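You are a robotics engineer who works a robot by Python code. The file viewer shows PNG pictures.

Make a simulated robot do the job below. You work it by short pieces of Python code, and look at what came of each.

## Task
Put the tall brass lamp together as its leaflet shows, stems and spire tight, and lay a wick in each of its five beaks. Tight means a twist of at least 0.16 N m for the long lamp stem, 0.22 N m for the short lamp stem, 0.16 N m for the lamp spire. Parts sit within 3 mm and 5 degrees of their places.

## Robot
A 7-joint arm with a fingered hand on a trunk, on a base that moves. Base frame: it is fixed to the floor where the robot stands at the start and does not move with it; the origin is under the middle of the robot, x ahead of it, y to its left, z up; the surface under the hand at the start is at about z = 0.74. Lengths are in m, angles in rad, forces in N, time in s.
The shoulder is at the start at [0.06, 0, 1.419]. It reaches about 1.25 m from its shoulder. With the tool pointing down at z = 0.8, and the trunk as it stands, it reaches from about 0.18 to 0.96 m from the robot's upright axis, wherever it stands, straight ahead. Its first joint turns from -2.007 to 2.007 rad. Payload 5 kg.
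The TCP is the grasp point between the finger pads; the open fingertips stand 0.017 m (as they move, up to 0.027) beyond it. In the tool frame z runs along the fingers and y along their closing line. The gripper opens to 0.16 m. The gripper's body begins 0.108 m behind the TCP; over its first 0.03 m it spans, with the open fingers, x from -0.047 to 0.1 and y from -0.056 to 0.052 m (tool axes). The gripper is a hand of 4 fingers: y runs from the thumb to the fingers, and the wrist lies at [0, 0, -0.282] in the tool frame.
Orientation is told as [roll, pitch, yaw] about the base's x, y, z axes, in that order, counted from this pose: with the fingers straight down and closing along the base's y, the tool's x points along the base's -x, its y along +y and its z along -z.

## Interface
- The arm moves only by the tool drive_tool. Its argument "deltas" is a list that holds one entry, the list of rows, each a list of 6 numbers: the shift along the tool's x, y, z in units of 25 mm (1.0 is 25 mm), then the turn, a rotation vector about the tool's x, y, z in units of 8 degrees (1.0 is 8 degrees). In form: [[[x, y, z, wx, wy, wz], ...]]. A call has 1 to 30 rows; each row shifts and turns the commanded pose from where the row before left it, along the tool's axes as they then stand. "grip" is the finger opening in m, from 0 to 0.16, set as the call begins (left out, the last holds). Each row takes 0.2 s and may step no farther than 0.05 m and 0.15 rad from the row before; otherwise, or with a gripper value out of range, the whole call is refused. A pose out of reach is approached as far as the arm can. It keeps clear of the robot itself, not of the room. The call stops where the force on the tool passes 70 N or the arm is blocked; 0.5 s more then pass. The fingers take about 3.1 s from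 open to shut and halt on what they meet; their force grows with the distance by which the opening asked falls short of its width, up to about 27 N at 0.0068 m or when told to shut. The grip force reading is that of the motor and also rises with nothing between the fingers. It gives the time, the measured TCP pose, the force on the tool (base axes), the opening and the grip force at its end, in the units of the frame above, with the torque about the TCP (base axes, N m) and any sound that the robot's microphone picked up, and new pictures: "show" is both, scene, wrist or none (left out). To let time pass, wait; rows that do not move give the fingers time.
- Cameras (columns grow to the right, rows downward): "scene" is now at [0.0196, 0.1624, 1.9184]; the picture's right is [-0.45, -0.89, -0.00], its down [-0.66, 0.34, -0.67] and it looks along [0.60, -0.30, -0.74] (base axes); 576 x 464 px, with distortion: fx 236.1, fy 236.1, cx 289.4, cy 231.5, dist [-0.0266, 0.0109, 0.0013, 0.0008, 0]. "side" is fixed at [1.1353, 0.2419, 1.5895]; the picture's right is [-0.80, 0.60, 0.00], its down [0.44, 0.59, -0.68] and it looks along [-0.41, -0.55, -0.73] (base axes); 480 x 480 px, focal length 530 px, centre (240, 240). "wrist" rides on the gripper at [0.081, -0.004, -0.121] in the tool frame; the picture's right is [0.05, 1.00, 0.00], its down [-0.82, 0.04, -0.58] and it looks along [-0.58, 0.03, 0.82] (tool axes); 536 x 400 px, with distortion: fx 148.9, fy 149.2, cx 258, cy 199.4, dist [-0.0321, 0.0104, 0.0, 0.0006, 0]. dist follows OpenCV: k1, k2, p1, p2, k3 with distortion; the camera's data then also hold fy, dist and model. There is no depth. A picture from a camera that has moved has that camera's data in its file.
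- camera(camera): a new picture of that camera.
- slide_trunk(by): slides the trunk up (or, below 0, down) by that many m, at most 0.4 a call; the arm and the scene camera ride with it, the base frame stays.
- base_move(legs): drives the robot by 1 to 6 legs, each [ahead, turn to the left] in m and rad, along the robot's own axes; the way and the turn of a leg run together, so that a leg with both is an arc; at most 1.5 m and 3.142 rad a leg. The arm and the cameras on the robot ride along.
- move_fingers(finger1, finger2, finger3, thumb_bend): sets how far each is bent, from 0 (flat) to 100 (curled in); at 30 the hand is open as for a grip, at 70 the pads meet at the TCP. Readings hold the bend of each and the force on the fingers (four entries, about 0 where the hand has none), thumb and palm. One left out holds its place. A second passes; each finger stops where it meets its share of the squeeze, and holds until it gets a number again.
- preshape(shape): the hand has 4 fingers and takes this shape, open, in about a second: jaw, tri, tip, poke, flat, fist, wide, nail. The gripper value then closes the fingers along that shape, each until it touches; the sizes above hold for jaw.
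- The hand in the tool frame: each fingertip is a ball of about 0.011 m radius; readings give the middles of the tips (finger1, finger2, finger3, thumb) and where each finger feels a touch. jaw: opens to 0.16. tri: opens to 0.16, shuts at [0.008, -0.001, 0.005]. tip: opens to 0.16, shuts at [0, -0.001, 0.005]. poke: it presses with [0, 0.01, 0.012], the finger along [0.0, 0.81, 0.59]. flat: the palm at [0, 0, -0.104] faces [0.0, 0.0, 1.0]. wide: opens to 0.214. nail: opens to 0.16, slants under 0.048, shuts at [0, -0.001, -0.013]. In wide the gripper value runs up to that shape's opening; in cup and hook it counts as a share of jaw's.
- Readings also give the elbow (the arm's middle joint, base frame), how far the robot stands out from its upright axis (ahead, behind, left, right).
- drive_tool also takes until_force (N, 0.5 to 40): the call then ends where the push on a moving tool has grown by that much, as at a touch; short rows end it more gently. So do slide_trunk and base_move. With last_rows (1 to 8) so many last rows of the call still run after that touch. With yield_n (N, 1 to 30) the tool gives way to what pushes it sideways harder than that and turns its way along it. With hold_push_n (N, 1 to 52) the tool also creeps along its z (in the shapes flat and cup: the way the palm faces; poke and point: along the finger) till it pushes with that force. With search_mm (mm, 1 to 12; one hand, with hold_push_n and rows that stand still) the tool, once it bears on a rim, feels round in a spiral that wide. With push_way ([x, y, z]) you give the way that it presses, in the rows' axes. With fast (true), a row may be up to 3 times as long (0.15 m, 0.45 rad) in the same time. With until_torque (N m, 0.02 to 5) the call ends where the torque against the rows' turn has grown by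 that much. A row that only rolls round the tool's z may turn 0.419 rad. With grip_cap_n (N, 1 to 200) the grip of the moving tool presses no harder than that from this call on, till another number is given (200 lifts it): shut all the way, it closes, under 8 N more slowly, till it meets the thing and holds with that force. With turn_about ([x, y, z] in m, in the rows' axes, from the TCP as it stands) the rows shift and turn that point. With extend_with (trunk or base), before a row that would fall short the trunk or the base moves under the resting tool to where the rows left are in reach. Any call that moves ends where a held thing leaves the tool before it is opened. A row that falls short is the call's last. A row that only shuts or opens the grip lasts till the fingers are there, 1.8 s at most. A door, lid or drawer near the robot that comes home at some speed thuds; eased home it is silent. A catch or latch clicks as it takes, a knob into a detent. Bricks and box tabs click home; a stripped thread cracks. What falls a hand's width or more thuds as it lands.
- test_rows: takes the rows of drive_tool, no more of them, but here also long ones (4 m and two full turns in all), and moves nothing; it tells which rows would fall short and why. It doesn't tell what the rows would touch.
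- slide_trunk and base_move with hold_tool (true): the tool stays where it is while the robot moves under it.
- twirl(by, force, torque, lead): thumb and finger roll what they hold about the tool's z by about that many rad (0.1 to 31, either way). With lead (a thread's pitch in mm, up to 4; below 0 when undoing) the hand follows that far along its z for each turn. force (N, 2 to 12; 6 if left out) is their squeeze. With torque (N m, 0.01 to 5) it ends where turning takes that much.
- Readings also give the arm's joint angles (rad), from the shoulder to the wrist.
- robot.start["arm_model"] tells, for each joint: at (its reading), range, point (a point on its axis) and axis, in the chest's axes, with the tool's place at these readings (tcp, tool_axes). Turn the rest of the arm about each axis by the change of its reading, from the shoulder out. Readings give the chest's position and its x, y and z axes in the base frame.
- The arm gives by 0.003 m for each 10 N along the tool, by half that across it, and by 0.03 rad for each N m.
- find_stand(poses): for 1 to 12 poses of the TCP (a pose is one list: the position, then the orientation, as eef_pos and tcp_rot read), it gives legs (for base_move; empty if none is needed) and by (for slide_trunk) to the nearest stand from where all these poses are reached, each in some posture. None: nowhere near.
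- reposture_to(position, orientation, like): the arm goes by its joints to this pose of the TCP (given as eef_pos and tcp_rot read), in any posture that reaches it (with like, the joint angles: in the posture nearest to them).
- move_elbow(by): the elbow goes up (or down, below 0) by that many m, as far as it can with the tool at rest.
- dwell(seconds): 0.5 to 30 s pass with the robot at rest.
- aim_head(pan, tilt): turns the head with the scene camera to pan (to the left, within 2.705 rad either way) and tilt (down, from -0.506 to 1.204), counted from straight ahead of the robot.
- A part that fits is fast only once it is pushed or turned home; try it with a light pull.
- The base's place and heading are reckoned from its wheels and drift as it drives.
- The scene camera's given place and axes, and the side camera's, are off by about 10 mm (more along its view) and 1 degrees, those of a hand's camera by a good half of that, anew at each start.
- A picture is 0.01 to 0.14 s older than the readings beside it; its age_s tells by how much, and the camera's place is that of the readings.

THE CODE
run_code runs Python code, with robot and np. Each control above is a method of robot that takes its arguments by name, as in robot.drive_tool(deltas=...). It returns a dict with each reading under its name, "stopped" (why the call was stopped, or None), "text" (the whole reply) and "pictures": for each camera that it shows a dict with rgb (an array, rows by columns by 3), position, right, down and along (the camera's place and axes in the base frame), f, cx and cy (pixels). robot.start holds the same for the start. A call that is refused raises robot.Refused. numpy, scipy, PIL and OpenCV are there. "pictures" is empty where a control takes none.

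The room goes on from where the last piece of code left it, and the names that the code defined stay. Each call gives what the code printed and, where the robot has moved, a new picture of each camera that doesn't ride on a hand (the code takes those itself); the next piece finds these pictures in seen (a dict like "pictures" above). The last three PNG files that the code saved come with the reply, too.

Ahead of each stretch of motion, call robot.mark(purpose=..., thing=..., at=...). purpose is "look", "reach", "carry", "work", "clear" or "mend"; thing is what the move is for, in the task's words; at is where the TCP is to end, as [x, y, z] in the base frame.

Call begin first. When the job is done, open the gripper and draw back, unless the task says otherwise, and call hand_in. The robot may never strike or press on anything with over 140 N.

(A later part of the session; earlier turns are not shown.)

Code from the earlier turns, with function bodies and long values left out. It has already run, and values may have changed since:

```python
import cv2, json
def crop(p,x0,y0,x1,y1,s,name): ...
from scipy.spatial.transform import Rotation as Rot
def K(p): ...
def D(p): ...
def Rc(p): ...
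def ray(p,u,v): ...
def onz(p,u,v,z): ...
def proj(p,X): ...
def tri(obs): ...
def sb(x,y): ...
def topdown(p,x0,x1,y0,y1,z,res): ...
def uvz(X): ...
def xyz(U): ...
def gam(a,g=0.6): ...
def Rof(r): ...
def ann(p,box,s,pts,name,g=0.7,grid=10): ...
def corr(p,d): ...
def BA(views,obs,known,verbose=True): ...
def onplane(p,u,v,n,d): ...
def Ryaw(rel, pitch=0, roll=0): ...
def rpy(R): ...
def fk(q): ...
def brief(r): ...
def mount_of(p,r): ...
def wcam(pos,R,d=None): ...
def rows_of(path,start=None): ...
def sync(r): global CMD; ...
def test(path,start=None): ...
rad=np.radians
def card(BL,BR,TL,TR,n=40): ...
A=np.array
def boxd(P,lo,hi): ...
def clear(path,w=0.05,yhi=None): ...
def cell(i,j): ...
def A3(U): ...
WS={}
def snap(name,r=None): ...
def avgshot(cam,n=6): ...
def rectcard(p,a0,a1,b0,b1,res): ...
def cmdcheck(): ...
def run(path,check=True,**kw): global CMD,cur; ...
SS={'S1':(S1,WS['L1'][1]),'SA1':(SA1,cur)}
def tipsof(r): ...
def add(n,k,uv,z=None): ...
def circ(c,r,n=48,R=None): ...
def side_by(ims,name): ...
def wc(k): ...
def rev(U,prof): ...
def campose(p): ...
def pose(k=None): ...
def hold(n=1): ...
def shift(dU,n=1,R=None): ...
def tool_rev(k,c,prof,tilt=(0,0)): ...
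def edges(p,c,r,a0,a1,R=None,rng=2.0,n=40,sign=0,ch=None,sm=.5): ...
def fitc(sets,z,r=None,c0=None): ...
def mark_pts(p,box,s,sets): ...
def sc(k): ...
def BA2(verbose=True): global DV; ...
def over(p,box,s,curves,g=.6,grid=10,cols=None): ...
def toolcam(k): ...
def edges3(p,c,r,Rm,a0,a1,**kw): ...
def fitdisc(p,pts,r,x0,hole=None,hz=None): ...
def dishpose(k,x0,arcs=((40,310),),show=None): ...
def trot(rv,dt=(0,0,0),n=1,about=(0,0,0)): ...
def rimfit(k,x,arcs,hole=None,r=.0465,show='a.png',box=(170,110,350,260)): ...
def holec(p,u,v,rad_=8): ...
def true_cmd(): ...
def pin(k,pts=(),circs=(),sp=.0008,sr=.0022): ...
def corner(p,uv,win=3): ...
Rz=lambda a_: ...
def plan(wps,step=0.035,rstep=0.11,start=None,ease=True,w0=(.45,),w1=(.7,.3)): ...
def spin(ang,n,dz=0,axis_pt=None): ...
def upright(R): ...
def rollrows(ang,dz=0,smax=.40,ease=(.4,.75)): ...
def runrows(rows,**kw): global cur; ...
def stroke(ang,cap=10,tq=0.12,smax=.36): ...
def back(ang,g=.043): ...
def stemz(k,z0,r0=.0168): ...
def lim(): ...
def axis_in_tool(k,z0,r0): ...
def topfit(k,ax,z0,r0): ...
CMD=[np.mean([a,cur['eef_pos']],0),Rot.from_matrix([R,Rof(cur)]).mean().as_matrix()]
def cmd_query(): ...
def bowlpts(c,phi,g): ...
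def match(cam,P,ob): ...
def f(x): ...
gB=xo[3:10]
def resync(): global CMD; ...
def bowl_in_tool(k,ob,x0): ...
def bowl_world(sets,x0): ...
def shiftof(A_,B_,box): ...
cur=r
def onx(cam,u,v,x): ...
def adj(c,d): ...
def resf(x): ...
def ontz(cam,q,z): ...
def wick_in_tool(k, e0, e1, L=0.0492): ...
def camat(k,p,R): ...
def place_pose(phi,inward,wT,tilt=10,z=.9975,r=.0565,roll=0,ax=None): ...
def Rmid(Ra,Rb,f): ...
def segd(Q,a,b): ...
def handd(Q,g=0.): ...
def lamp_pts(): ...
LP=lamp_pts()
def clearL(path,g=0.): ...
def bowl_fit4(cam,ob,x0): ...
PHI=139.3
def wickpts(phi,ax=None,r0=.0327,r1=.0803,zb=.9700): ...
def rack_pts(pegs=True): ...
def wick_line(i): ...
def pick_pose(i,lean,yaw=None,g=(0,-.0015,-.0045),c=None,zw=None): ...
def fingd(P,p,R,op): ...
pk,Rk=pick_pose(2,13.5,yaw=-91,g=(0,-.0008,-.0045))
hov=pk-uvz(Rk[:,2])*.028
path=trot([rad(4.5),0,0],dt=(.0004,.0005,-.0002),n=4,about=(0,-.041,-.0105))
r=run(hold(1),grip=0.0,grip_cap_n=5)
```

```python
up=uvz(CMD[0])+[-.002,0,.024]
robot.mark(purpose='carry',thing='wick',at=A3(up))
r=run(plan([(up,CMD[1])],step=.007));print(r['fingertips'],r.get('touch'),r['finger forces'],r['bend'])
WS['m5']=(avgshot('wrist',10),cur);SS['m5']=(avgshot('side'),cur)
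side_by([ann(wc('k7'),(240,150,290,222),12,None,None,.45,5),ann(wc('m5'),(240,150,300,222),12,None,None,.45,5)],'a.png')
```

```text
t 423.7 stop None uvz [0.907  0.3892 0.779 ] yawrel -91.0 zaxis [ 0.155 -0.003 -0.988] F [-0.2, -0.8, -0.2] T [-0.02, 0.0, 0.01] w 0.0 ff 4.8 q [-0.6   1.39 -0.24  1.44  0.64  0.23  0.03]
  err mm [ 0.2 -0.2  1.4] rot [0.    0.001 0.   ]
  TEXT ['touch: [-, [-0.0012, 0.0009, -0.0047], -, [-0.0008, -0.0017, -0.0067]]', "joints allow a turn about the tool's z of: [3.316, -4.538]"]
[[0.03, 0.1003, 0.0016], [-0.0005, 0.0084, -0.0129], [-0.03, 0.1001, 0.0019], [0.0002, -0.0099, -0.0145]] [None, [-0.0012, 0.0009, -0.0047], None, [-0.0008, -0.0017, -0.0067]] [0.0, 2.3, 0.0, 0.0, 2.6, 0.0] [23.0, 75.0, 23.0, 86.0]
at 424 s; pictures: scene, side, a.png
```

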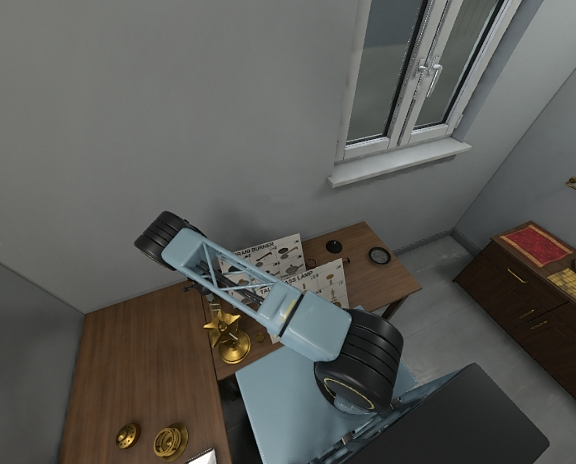

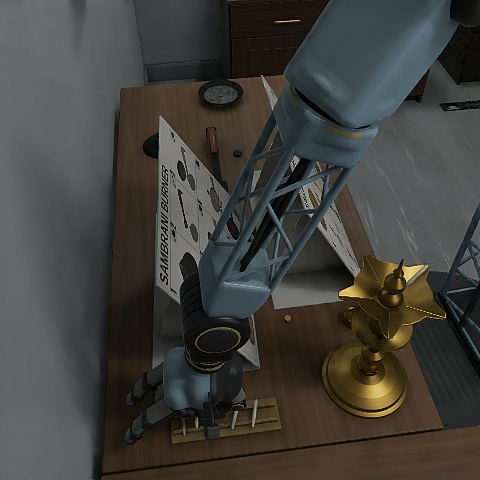

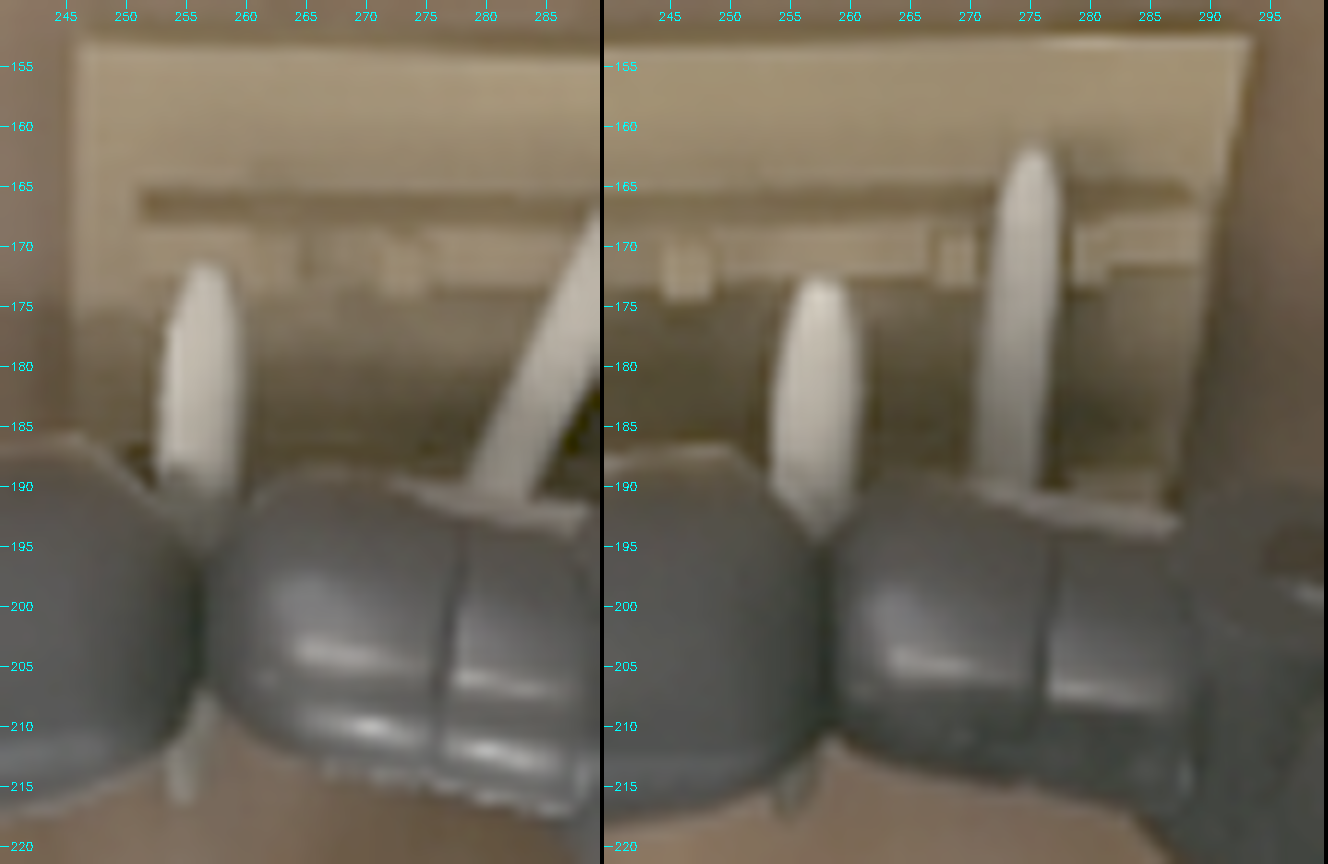

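```python
P0,P1=wick_in_tool('m5',(255.1,217.6),(257.6,172.3))
wT=(P0+P1)/2;wT[2]=-.0045
axB=A([.6068,.3454])
pp,Rp=place_pose(PHI,False,wT,z=.9955,r=.058,ax=axB)
pa=uvz(CMD[0]);Ra=CMD[1].copy();Rv=Ryaw(rad(-86))
path=plan([(pa+[-.018,.002,.08],Rmid(Ra,Rv,.3)),([.83,.395,.985],Rv),([.735,.398,1.075],Rmid(Rv,Rp,.35)),([.635,.397,1.095],Rmid(Rv,Rp,.75)),([pp[0]+.006,pp[1]+.003,1.06],Rp),(pp+[0,0,.02],Rp),(pp,Rp)],step=.032,rstep=.1,w1=(.75,.5,.32,.2,.1))
print(len(path));clear(path,.0,yhi=.125);clearL(path)
robot.mark(purpose='carry',thing='wick',at=A3(pp))
r=run(path);print(r['fingertips'],r.get('touch'),r['finger forces'],r['bend'])
WS['m6']=(avgshot('wrist',8),cur);SS['m6']=(avgshot('side'),cur)
xb4=A([axB[0],axB[1],.9698,rad(PHI)]);BP=xyz(A(list(bowlpts(xb4[:3],xb4[3],gB).values())))
side_by([over(camat('m6',*CMD),(170,150,345,260),8,[BP,wickpts(PHI,axB),wickpts(PHI+72,axB)])],'a.png')
```

```text
ends mm [-24.6  -1.1  -5.4] [24.6 -1.1 -5.5] centre [-0.  -1.1 -5.4]
23
leaflet mm [ 39  41  42  45  51  54  58  65  77  93 115 141 172 199 205 210 213 211 205 200 195 192 191] wall min 45
lamp mm [136 134 130 127 113  97  88  85  88  90  92  80  67  54  46  41  39  39  17   7   4   2  -1]
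t 428.8 stop None uvz [0.5638 0.386  0.9926] yawrel -40.9 zaxis [-0.127  0.114 -0.985] F [-0.1, -0.6, 1.7] T [-0.03, 0.04, -0.02] w 0.0 ff 5.2 q [-0.45  0.83  0.2   2.3   0.43  0.06 -0.64]
  err mm [0.9 1.4 1.5] rot [ 0.001 -0.004 -0.004]
  TEXT ['touch: [-, [0.0, 0.0008, -0.0051], -, [-0.0002, -0.0031, -0.008]]', "joints allow a turn about the tool's z of: [4.538, -4.014]"]
[[0.03, 0.1003, 0.0016], [-0.0002, 0.0075, -0.0133], [-0.03, 0.1001, 0.0019], [0.0002, -0.0099, -0.0145]] [None, [0.0, 0.0008, -0.0051], None, [-0.0002, -0.0031, -0.008]] [0.0, 3.7, 0.0, 0.0, 3.1, 0.0] [23.0, 76.0, 23.0, 86.0]
at 429 s; pictures: scene, side, a.png
```

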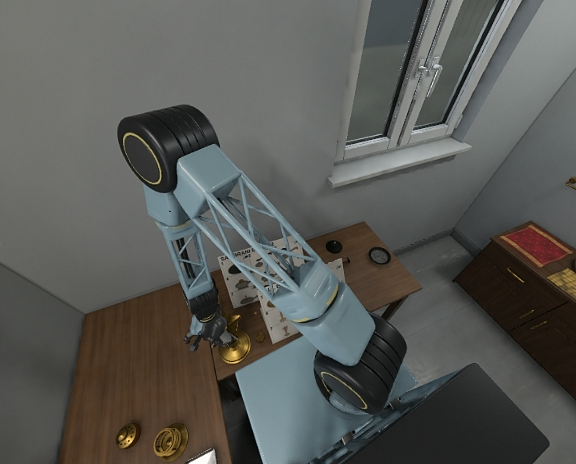

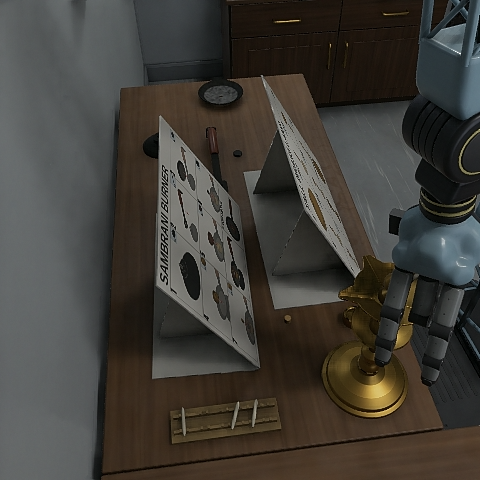

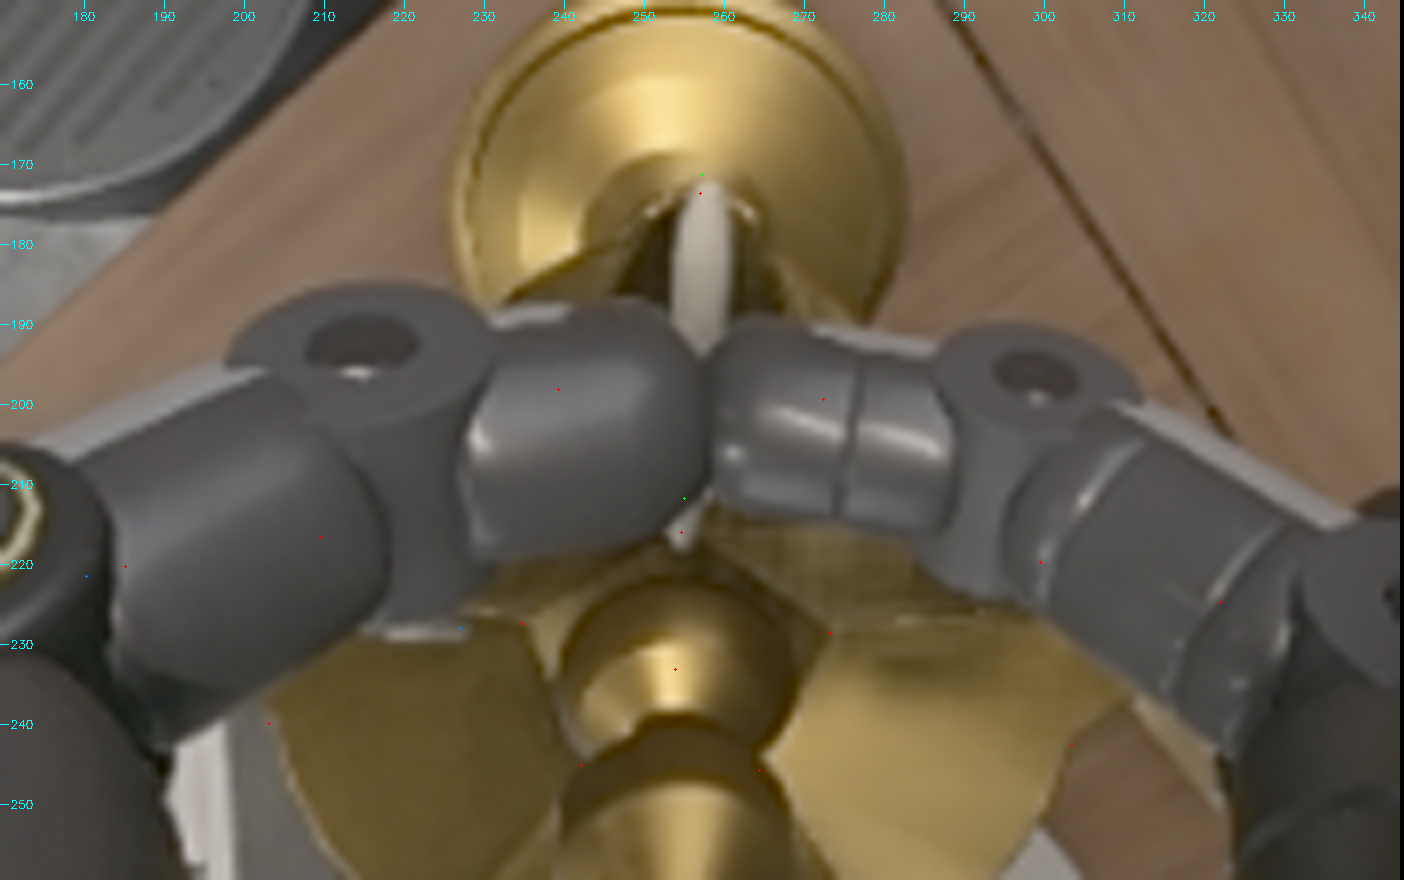

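```python
robot.mark(purpose='clear',thing='wick',at=A3(uvz(CMD[0])))
r=run(hold(2),grip=.012);print(r['fingertips'],r.get('touch'),r['finger forces'],r['bend'])
WS['m7']=(avgshot('wrist',8),cur)
side_by([over(camat('m7',*CMD),(215,160,300,235),12,[BP,wickpts(PHI,axB),wickpts(PHI+72,axB)])],'a.png')
```

```text
t 430.7 stop None uvz [0.5637 0.386  0.9927] yawrel -40.9 zaxis [-0.129  0.113 -0.985] F [-0.3, -0.1, -0.5] T [0.01, 0.02, 0.01] w 0.0116 ff 0.0 q [-0.45  0.83  0.2   2.3   0.43  0.06 -0.64]
  err mm [0.8 1.4 1.6] rot [-0.001 -0.003 -0.004]
  TEXT ['mean force: [-0.02, -0.05, 0.18]', "joints allow a turn about the tool's z of: [4.538, -4.014]"]
[[0.0302, 0.1226, -0.0126], [-0.0001, 0.0171, -0.0126], [-0.03, 0.1184, -0.0084], [0.0006, -0.0192, -0.0137]] None [0.0, 0.0, 0.0, 0.0, 0.0, 0.1] [2.0, 72.0, 6.0, 58.0]
at 431 s; pictures: scene, side, a.png
```

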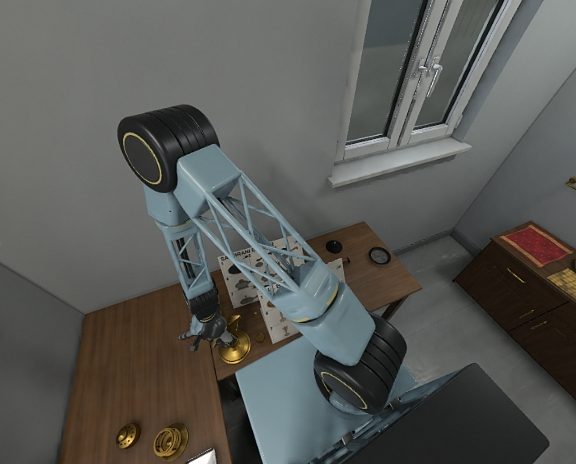

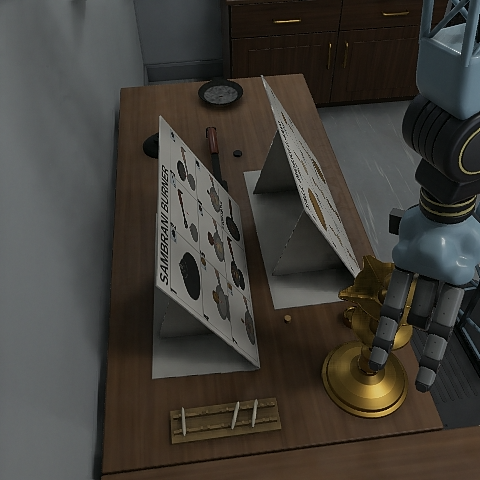

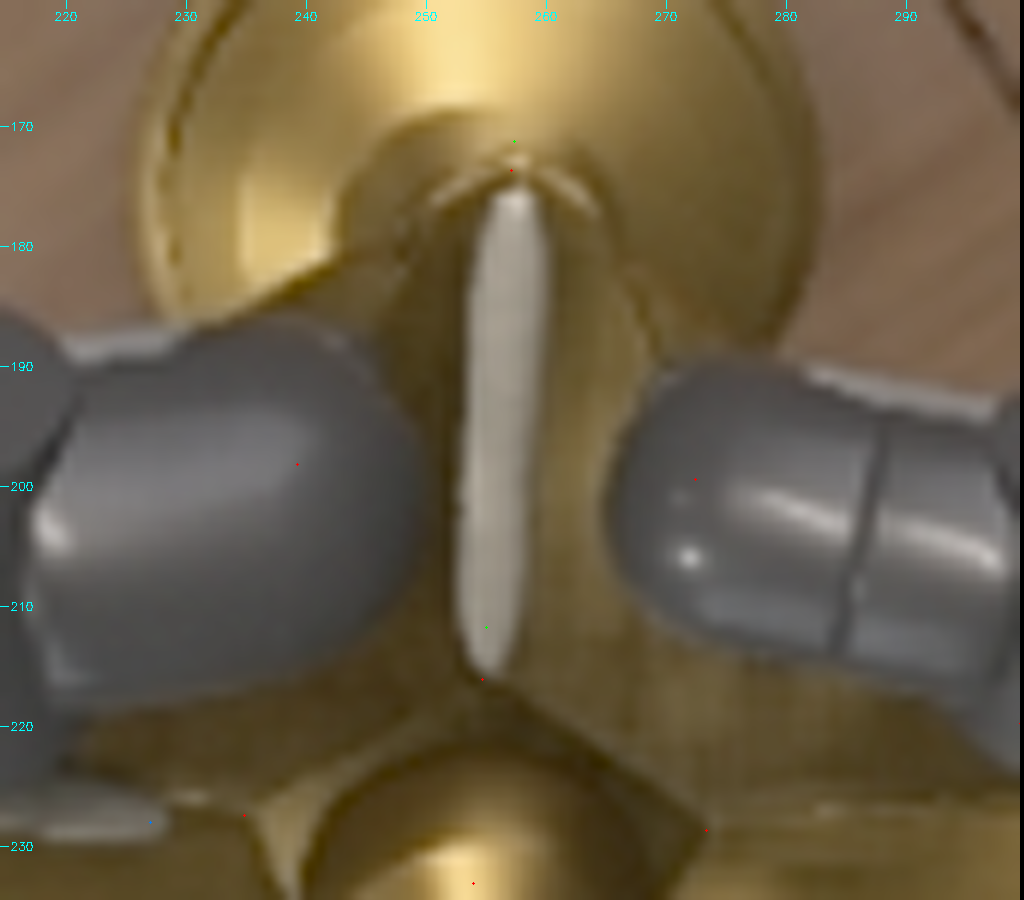

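```python
def groove(phi,r,h=0.,t=0.,ax=None,zb=.9698):
    ax=axB if ax is None else ax;a_=rad(phi);e=A([np.cos(a_),np.sin(a_),0]);n=A([-e[1],e[0],0]);sl=np.arctan(.2457)
    return A([ax[0],ax[1],zb+.0039+(r-.0241)*.2457])+e*r+n*t+h*(A([0,0,1])*np.cos(sl)-e*np.sin(sl))
def wick_r(cam,phi,ends,**kw):
    rr=np.linspace(.01,.10,901);P=xyz(A([groove(phi,r_,.0031,**kw) for r_ in rr]));uv=proj(cam,P);out=[]
    for q in ends:
        d=np.linalg.norm(uv-q,axis=1);i=d.argmin();out.append((rr[i]-.0031*.2386,d[i]))
    out=A(out);print('ends r mm',(out[:,0]*1000).round(1),'off px',out[:,1].round(1),'centre',(out[:,0].mean()*1000).round(1));return out[:,0].mean()
wick_r(camat('m7',*CMD),PHI,[(257.6,174.9),(254.9,216.0)])
Rd=CMD[1]@Rot.from_rotvec([-rad(4),0,0]).as_matrix();fT=A([0,.0171,-.0118])
pd=lambda r_,h: groove(PHI,r_,h)-uvz(Rd@fT)
HC=.0031+.00265+.010
path=plan([(pd(.0635,HC+.004),Rd),(pd(.064,HC-.0008),Rd)],step=.005,rstep=.03)
print(len(path),uvz(CMD[0]),pd(.064,HC-.0008));clearL(path,.014)
print([fingd(LP,uvz(p),R,.014).round(1) for p,R in path])
```

```text
ends r mm [76.8 26.5] off px [0.5 0.1] centre 51.6
7 [0.5629 0.3846 0.9911] [0.5487 0.374  0.9853]
lamp mm [-1 -4 -7 -9 -8 -9 -9]
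[array([ 1.5,  2. , 21.1]), array([ 2.1,  2.4, 18.1]), array([ 3.5,  3.2, 15.3]), array([ 4.9,  4.4, 12.7]), array([ 5. ,  5.7, 11.1]), array([2.3, 5. , 9.3]), array([1.1, 4.7, 8.7])]
at 431 s; pictures: none, as the robot has not moved
```

```python
robot.mark(purpose='mend',thing='wick',at=A3(pd(.064,HC-.0008)))
r=run(path,until_force=2.5);print(r['fingertips'],r.get('touch'),r['finger forces'])
if r['stopped']: resync()
WS['m8']=(avgshot('wrist',8),cur)
side_by([over(camat('m8',*CMD),(235,165,320,240),12,[BP,wickpts(PHI,axB)])],'a.png')
```

```text
t 432.4 stop None uvz [0.548  0.3733 0.9873] yawrel -40.7 zaxis [-0.085  0.165 -0.983] F [1.0, -0.8, 1.3] T [0.05, -0.03, 0.01] w 0.0122 ff 0.0 q [-0.34  0.86  0.3   2.38  0.41 -0.11 -0.65]
  err mm [-0.7 -0.7  2. ] rot [-0.001 -0.001  0.   ]
  TEXT ['touch: [-, [0.0014, 0.0173, -0.0018], -, -]', "joints allow a turn about the tool's z of: [4.887, -4.363]"]
[[0.0302, 0.1226, -0.0126], [-0.0002, 0.0165, -0.0112], [-0.0301, 0.1185, -0.0103], [0.0006, -0.0192, -0.0137]] [None, [0.0014, 0.0173, -0.0018], None, None] [0.0, 2.2, 0.1, 0.0, 0.1, 0.0]
at 433 s; pictures: scene, side, a.png
```

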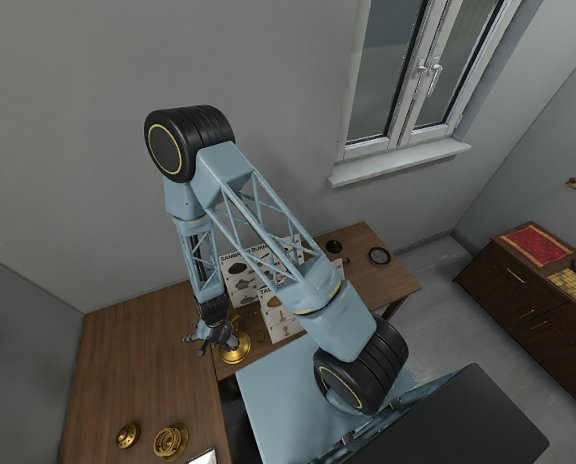

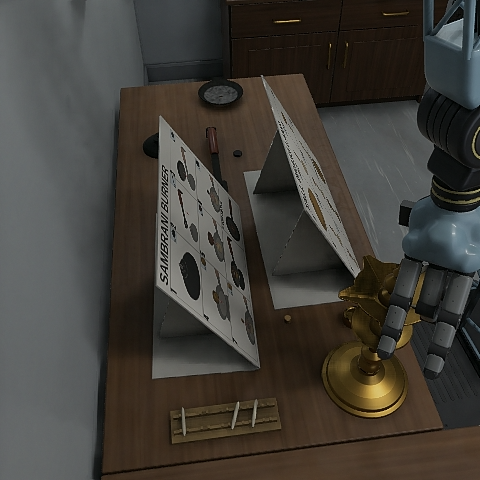

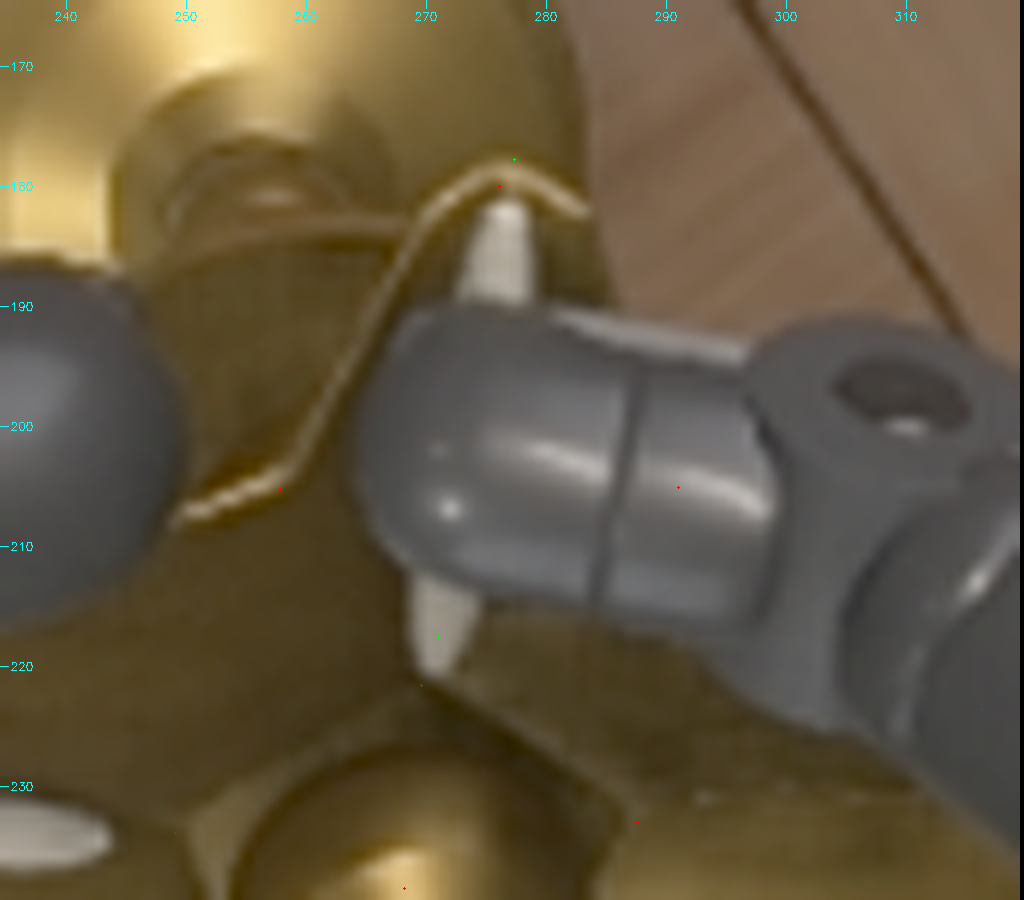

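```python
d=groove(PHI,.0695)-groove(PHI,.064)
robot.mark(purpose='mend',thing='wick',at=A3(uvz(CMD[0])+d))
r=run(shift(d+[0,0,.0004],3));print(r['fingertips'],r.get('touch'),r['finger forces'])
WS['m9']=(avgshot('wrist',8),cur)
side_by([over(camat('m9',*CMD),(235,165,320,240),12,[BP,wickpts(PHI,axB)])],'a.png')
```

```text
t 433.5 stop None uvz [0.5462 0.3784 0.9892] yawrel -40.7 zaxis [-0.085  0.165 -0.983] F [-0.4, 0.0, 1.9] T [0.01, -0.01, -0.03] w 0.0116 ff 0.0 q [-0.36  0.86  0.3   2.38  0.41 -0.11 -0.65]
  err mm [1.7 0.9 2.2] rot [-0.001 -0.001  0.   ]
  TEXT ['touch: [-, [-0.0012, 0.0162, -0.0008], -, -]', "joints allow a turn about the tool's z of: [4.887, -4.363]"]
[[0.0302, 0.1226, -0.0126], [-0.0002, 0.0165, -0.0112], [-0.0301, 0.1185, -0.0103], [0.0006, -0.0192, -0.0137]] [None, [-0.0012, 0.0162, -0.0008], None, None] [0.1, 2.2, 0.0, 0.0, 0.0, 0.1]
at 434 s; pictures: scene, side, a.png
```

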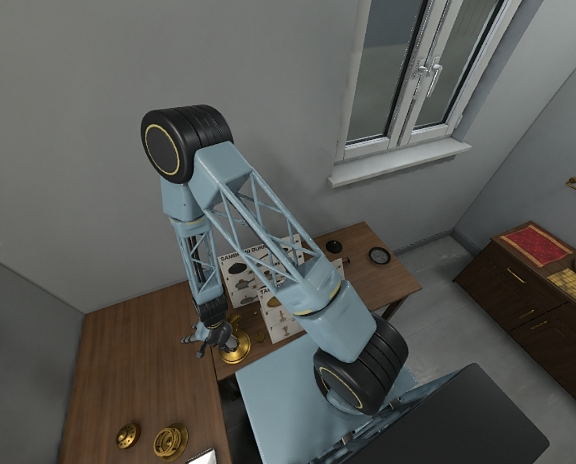

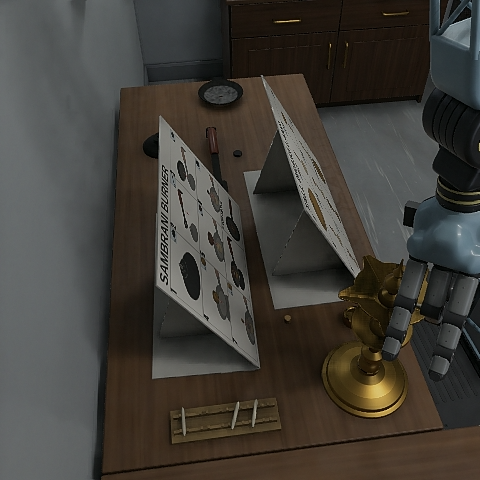

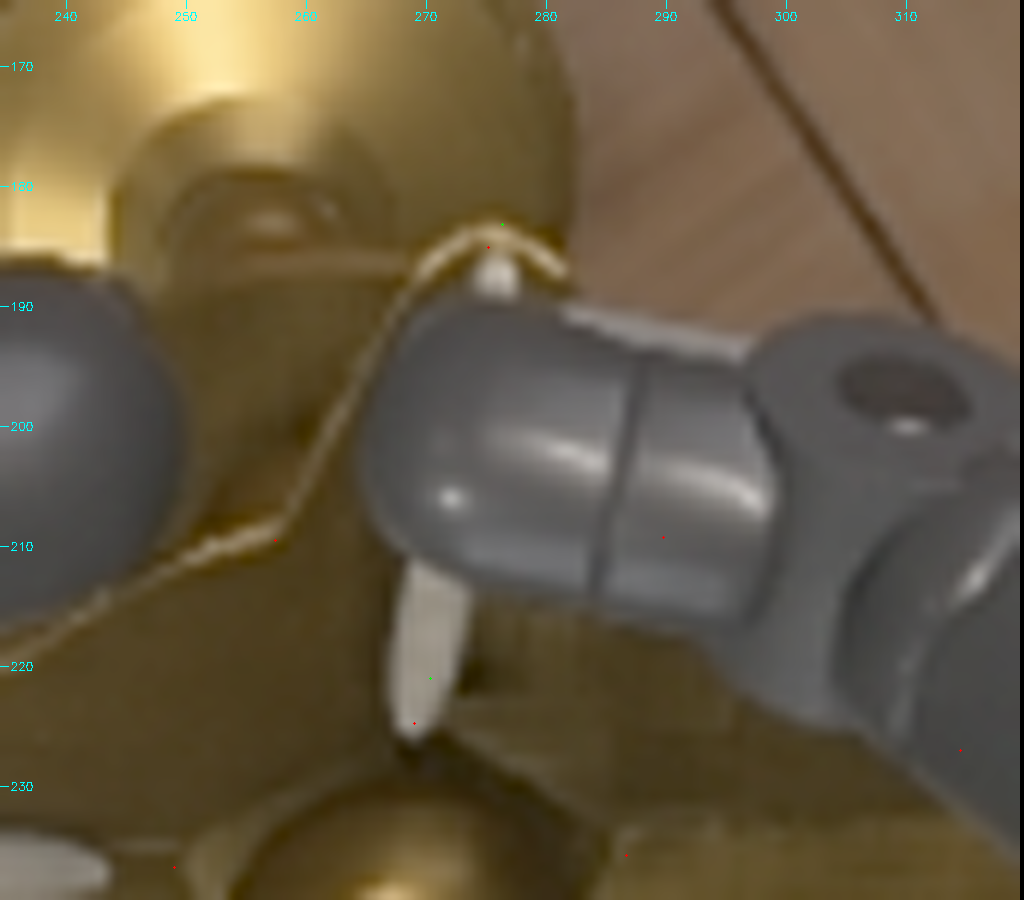

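```python
ims=[]
for k in ('P1','P2','P3','P4','P5'):
    ims.append(cv2.resize(gam(WS[k][0]['rgb'],.7)[60:300,180:340],None,fx=2,fy=2,interpolation=cv2.INTER_CUBIC))
side_by(ims,'a.png')
prof=[(.018,.0),(.018,.003),(.015,.008),(.010,.014),(.008,.018),(.012,.025),(.016,.031),(.0148,.039),(.007,.052)]
side_by([over(sc('k10'),(370,250,420,315),14,rev((axB[0],axB[1],.9738),prof)[:6])],'b.png')
side_by([over(camat('m7',*CMD) if 0 else wc('m7'),(225,210,290,300),10,[])],'c.png')
```

```text
at 434 s; pictures: a.png, b.png, c.png
```

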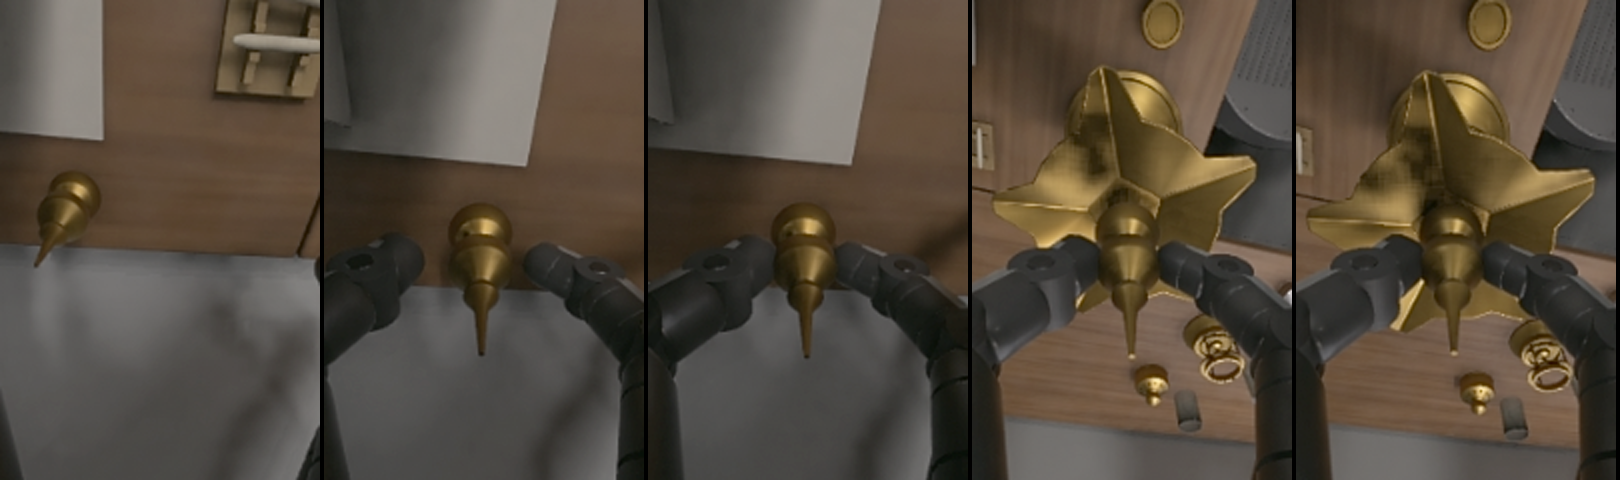

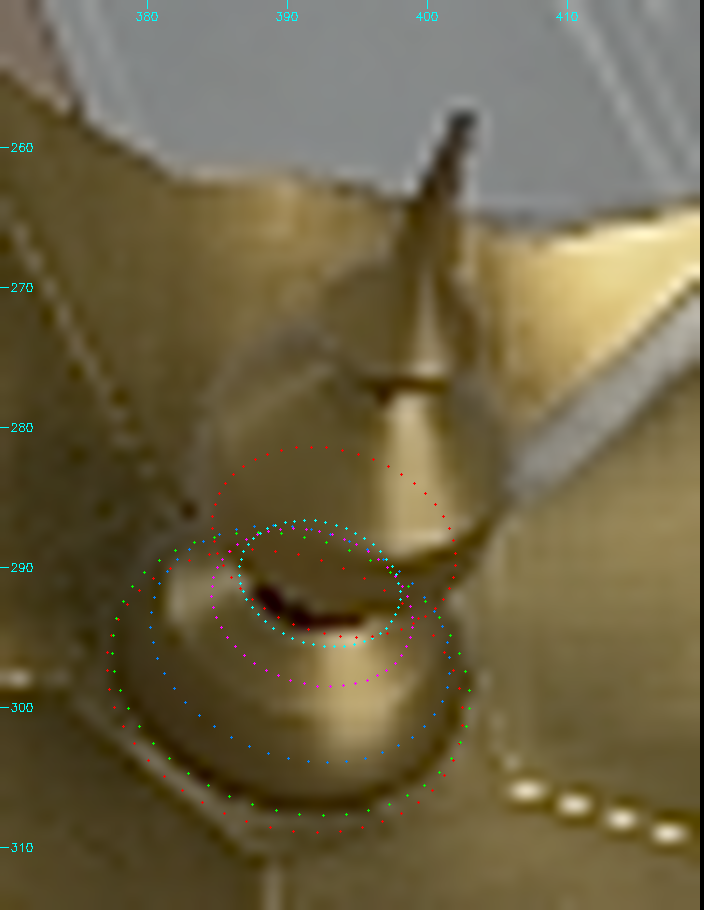

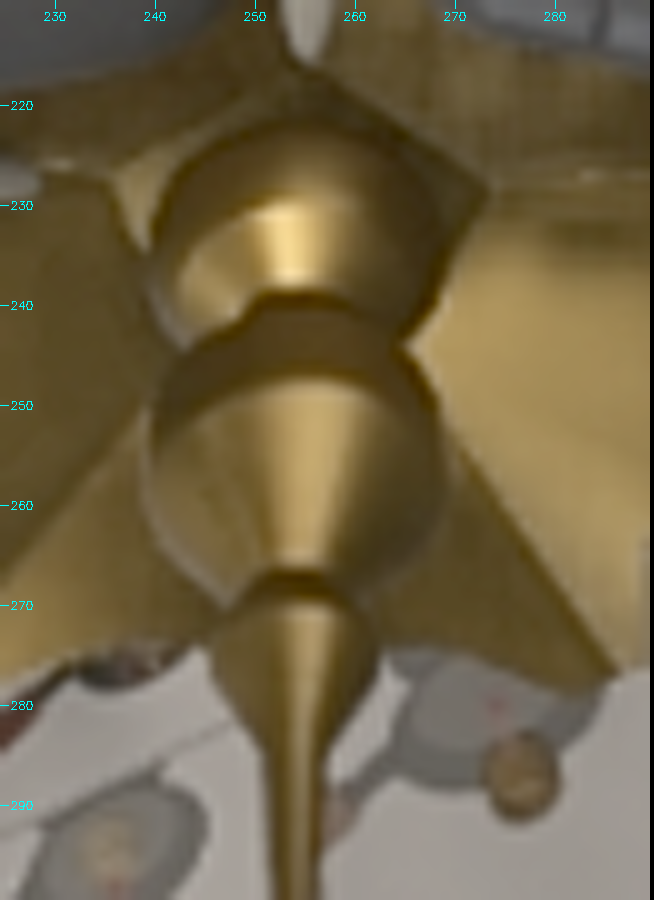

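```python
def lamp_dense(wicks=()):
    P=[];a_=np.linspace(0,2*np.pi,72,endpoint=False)
    pr=A([(.018,0),(.018,.004),(.016,.009),(.012,.013),(.007,.017),(.009,.022),(.016,.033),(.0148,.039),(.006,.051),(.008,.057),(.003,.067),(.001,.088)])
    for z_ in np.arange(0,.0881,.002):
        r_=np.interp(z_,pr[:,1],pr[:,0]);P.append(np.c_[axB[0]+r_*np.cos(a_),axB[1]+r_*np.sin(a_),np.full(72,.9738+z_)])
    S=np.vstack(P);B=[]
    for k in range(5):
        for r_ in np.arange(.024,.0775,.002):
            tm=min(r_*np.tan(rad(36)),np.sqrt(max(.0557**2-r_**2,0)) if r_<.0534 else .0158-(r_-.0534)*.44)
            for t in np.linspace(-tm,tm,21):
                q=groove(PHI+72*k,r_,0,t);q[2]=min(q[2]+abs(t)*.55,.9905);B.append(q)
    W=[groove(PHI+72*k,r_,.0057) for k in wicks for r_ in np.arange(.032,.0821,.002)]
    return S,A(B),A(W) if W else np.zeros((1,3))
SP,BW,WW=lamp_dense((1,))
f3=A([-.0301,.1195,-.0105])
def parts(P,p,R,op=.012):
    Q=(xyz(P)-p)@R;h=op/2
    f=min(segd(Q,(0,.0105+h,-.0115),(0,.035+h,-.019)),segd(Q,(0,.035+h,-.019),(0,.064+h,-.05)),segd(Q,(0,.064+h,-.05),(0,.04,-.11)))-.011
    t=min(segd(Q,(0,-.0134-h,-.0134),(0,-.0365-h,-.018))-.012,segd(Q,(0,-.0365-h,-.018),(0,-.068-h,-.05))-.015)
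    return (A([f,t,segd(Q,(.03,.04,-.11),(.03,.1226,-.0126))-.0105,segd(Q,(-.03,.04,-.11),f3)-.0105,boxd(Q,A([-.05,-.056,-.167]),A([.05,.056,-.104]))])*1000).round().astype(int)
Rq=Ryaw(rad(PHI-180-35))
def ballpose(r_,z,R=Rq):
    c=groove(PHI,r_);c[2]=z;return c-uvz(R@f3)
pa=uvz(CMD[0]);Ra=CMD[1].copy()
b0=ballpose(.0285,.996)
path=plan([(pa+[0,0,.012],Ra),(pa+[-.012,-.003,.034],Rmid(Ra,Rq,.25)),(ballpose(.046,1.027)+[0,0,0],Rq),(ballpose(.031,1.005),Rq),(b0,Rq)],step=.018,rstep=.09,w1=(.6,.35,.2))
for p,R in path: print(uvz(p).round(3),'spire',parts(SP,p,R),'bowl',parts(BW,p,R),'wick',parts(WW,p,R))
for r_,z in ((.0285,.989),(.034,.9903)):
    p=xyz(ballpose(r_,z));print('spire',parts(SP,p,Rq),'bowl',parts(BW,p,Rq),'wick',parts(WW,p,Rq))
print(robot.test_rows(deltas=[rows_of(path)])['text']);clear(path,.012,yhi=.135)
```

```text
[0.545 0.378 0.995] spire [39 48 81 32 28] bowl [ 9 14 69 26 95] wick [ 57  31 134 105  94]
[0.542 0.376 1.011] spire [42 53 88 40 45] bowl [ 23  28  71  32 113] wick [ 64  42 142 112 110]
[0.533 0.375 1.021] spire [48 65 91 41 57] bowl [ 32  42  71  35 126] wick [ 70  55 144 111 122]
[0.521 0.375 1.021] spire [54 78 92 37 59] bowl [ 34  51  67  32 128] wick [ 73  65 140 103 124]
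[0.504 0.375 1.021] spire [63 95 94 35 64] bowl [ 38  65  66  31 129] wick [ 78  75 134  92 127]
[0.487 0.375 1.02 ] spire [ 70 113  92  36  74] bowl [ 43  78  65  29 130] wick [ 83  87 129  82 130]
[0.47  0.375 1.019] spire [ 79 130  89  30  86] bowl [ 51  93  60  28 131] wick [ 90 101 123  72 133]
[0.455 0.375 1.018] spire [ 88 146  85  28 100] bowl [ 59 106  51  28 133] wick [ 94 114 116  63 134]
[0.449 0.375 1.017] spire [ 90 152  77  24 108] bowl [ 62 112  43  31 135] wick [ 93 120 107  55 134]
[0.456 0.369 1.003] spire [ 76 143  66  11  95] bowl [ 48 103  31  21 121] wick [ 80 108  95  41 119]
[0.46  0.365 0.995] spire [ 68 138  60   5  88] bowl [ 40  98  24  15 111] wick [ 73 101  89  33 109]
[0.461 0.364 0.989] spire [ 65 137  59   5  85] bowl [ 36  96  21  10 105] wick [ 70  99  86  29 103]
[0.462 0.364 0.986] spire [ 63 136  59   6  84] bowl [ 33  95  19   8 102] wick [ 69  98  85  27 100]
spire [ 61 135  57   4  82] bowl [29 95 16  2 95] wick [67 98 84 25 93]
spire [ 66 139  62   9  85] bowl [31 98 19  2 97] wick [ 72 103  88  29  96]
every row is in reach
fingertips at the last pose, as now bent (base frame): [[0.708, 0.084, 0.999], [0.597, 0.083, 0.998], [0.688, 0.027, 0.996], [0.563, 0.092, 1.0]]
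leaflet mm [199 203 207 212 220 225 227 222 213 202 196 193 192] wall min 402
at 434 s; pictures: scene, side
```

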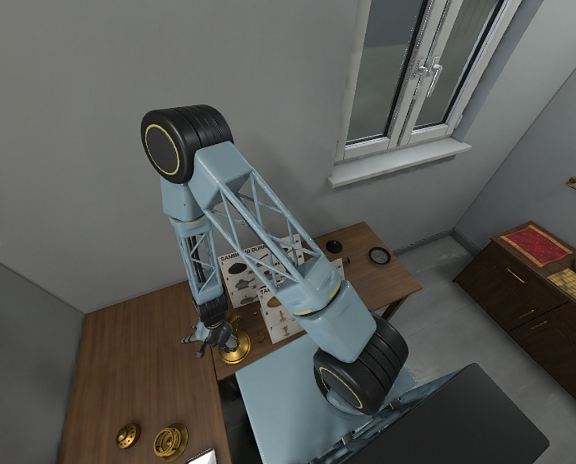

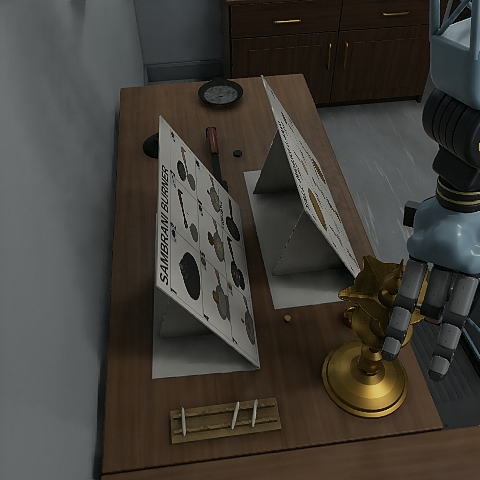

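```python
robot.mark(purpose='mend',thing='wick',at=A3(b0))
r=run(path);print(r['fingertips'],r.get('touch'),r['finger forces'])
WS['m10']=(avgshot('wrist',8),cur);SS['m10']=(avgshot('side',8),cur)
ft=A(r['fingertips']);bc=CMD[0]+CMD[1]@ft[2];print(uvz(bc),groove(PHI,.0285))
side_by([over(camat('m10',*CMD),(290,150,430,270),7,[BP,wickpts(PHI,axB),bc[None]]),over(sc('m10'),(385,265,470,345),8,[wickpts(PHI,axB),bc[None]])],'a.png')
```

```text
t 436.5 stop None uvz [0.4616 0.3642 0.9863] yawrel -75.8 zaxis [-0.     0.002 -1.   ] F [0.1, 1.5, -0.5] T [-0.01, 0.0, -0.01] w 0.0125 ff 0.1 q [-0.62  0.85  0.28  2.48  0.9  -0.27 -0.25]
  err mm [-0.3  0.5  0.8] rot [ 0.002  0.    -0.002]
  TEXT ["joints allow a turn about the tool's z of: [4.014, -5.236]"]
[[0.0302, 0.1226, -0.0126], [0.0008, 0.017, -0.0119], [-0.0301, 0.1185, -0.0103], [0.0006, -0.0192, -0.0137]] None [0.0, 0.0, 0.0, 0.0, 0.0, 0.0]
[0.5842 0.3637 0.9958] [0.5852 0.364  0.9748]
at 437 s; pictures: scene, side, a.png
```

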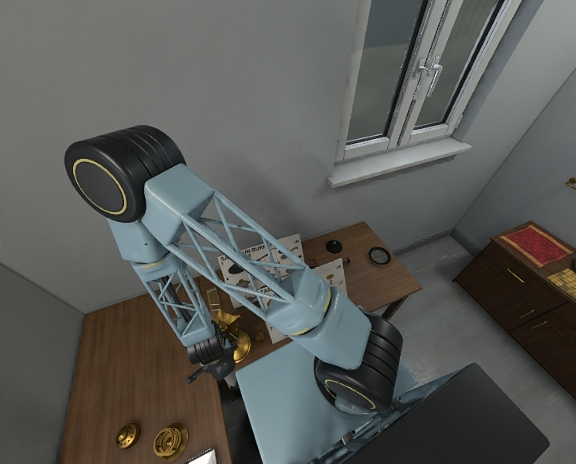

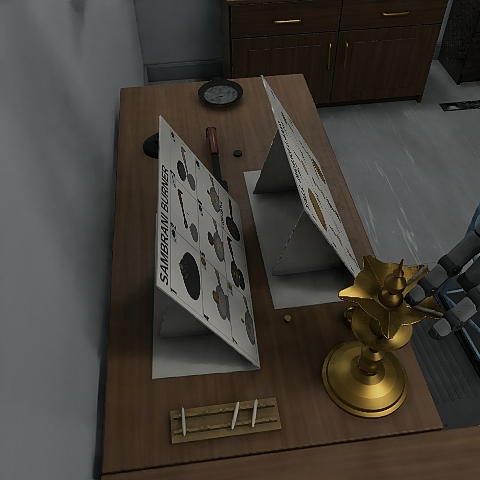

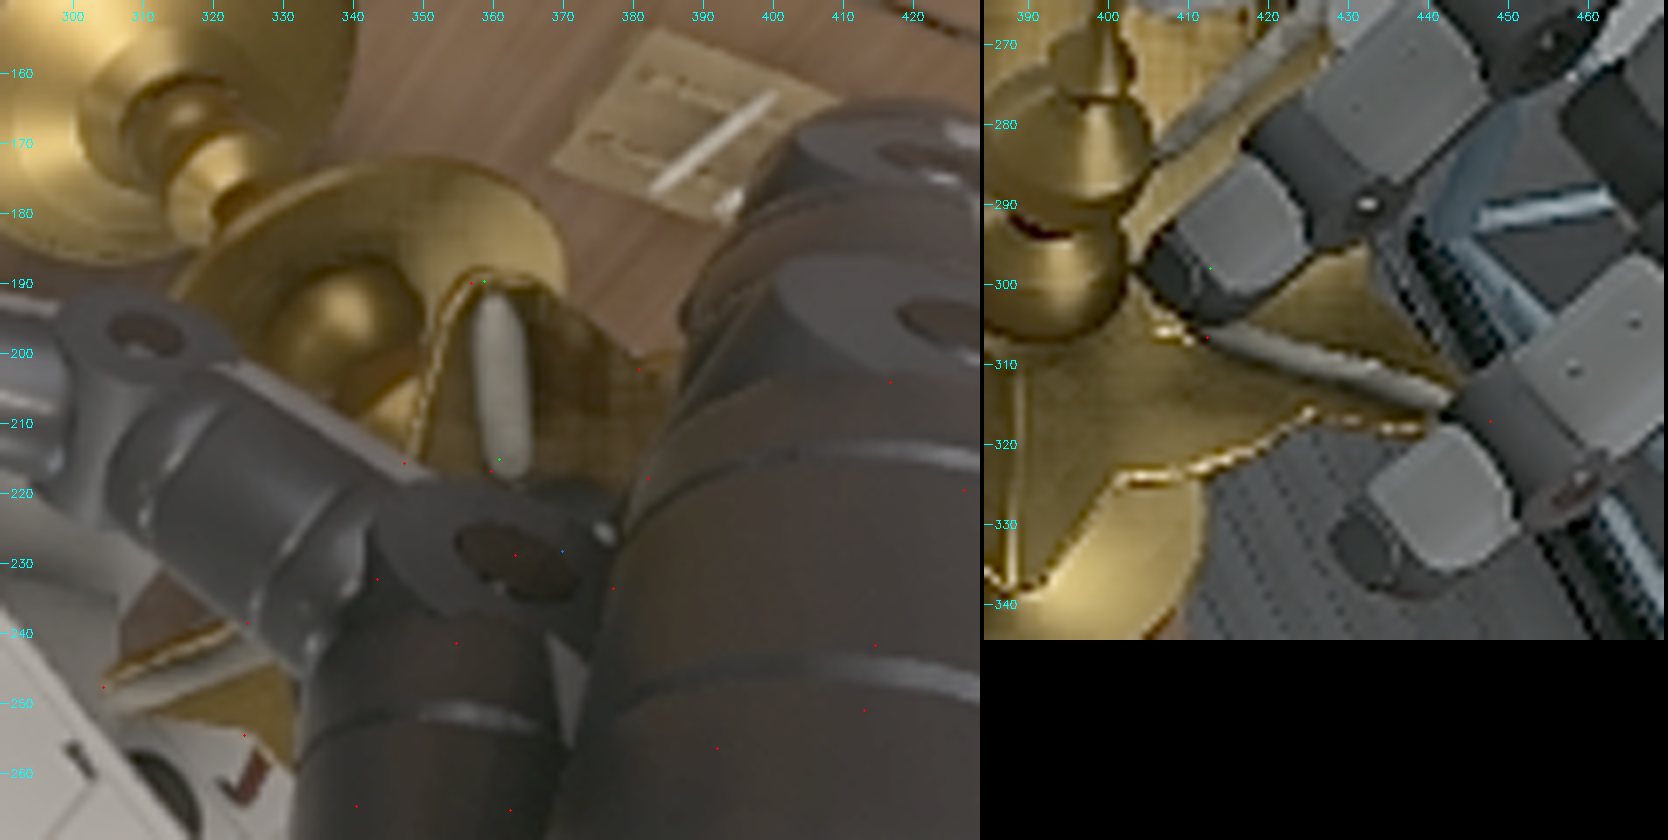

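```python
f3=A([-.0301,.119,-.0105])
r=run(plan([(ballpose(.0283,.9885),Rq)],step=.002),until_force=2.5);print(r['fingertips'],r.get('touch'),r['finger forces'])
if r['stopped']: resync()
WS['m11']=(avgshot('wrist',8),cur);SS['m11']=(avgshot('side',8),cur)
if r.get('touch') and r['touch'][2]: tw=uvz(CMD[0]+CMD[1]@A(r['touch'][2]));e=A([np.cos(rad(PHI)),np.sin(rad(PHI))]);print('touch r,t,z',(tw[:2]-axB)@e,(tw[:2]-axB)@A([-e[1],e[0]]),tw[2])
side_by([ann(wc('m10'),(340,175,385,230),10,None,None,.6,5),ann(wc('m11'),(340,175,385,230),10,None,None,.6,5),over(sc('m11'),(395,285,455,330),10,[wickpts(PHI,axB)])],'a.png')
```

```text
t 438.2 stop None uvz [0.463  0.3631 0.9789] yawrel -75.7 zaxis [-0.001  0.001 -1.   ] F [0.2, 0.6, 0.1] T [0.03, 0.0, 0.02] w 0.0124 ff 0.1 q [-0.61  0.87  0.29  2.48  0.88 -0.29 -0.24]
  err mm [ 0.4 -0.5  0.9] rot [ 0.001  0.001 -0.001]
  TEXT ["joints allow a turn about the tool's z of: [4.014, -5.236]"]
[[0.0302, 0.1226, -0.0126], [0.0008, 0.017, -0.0119], [-0.0296, 0.1252, -0.0148], [0.0006, -0.0192, -0.0137]] None [0.0, 0.0, 0.0, 0.0, 0.0, 0.0]
at 438 s; pictures: scene, side, a.png
```

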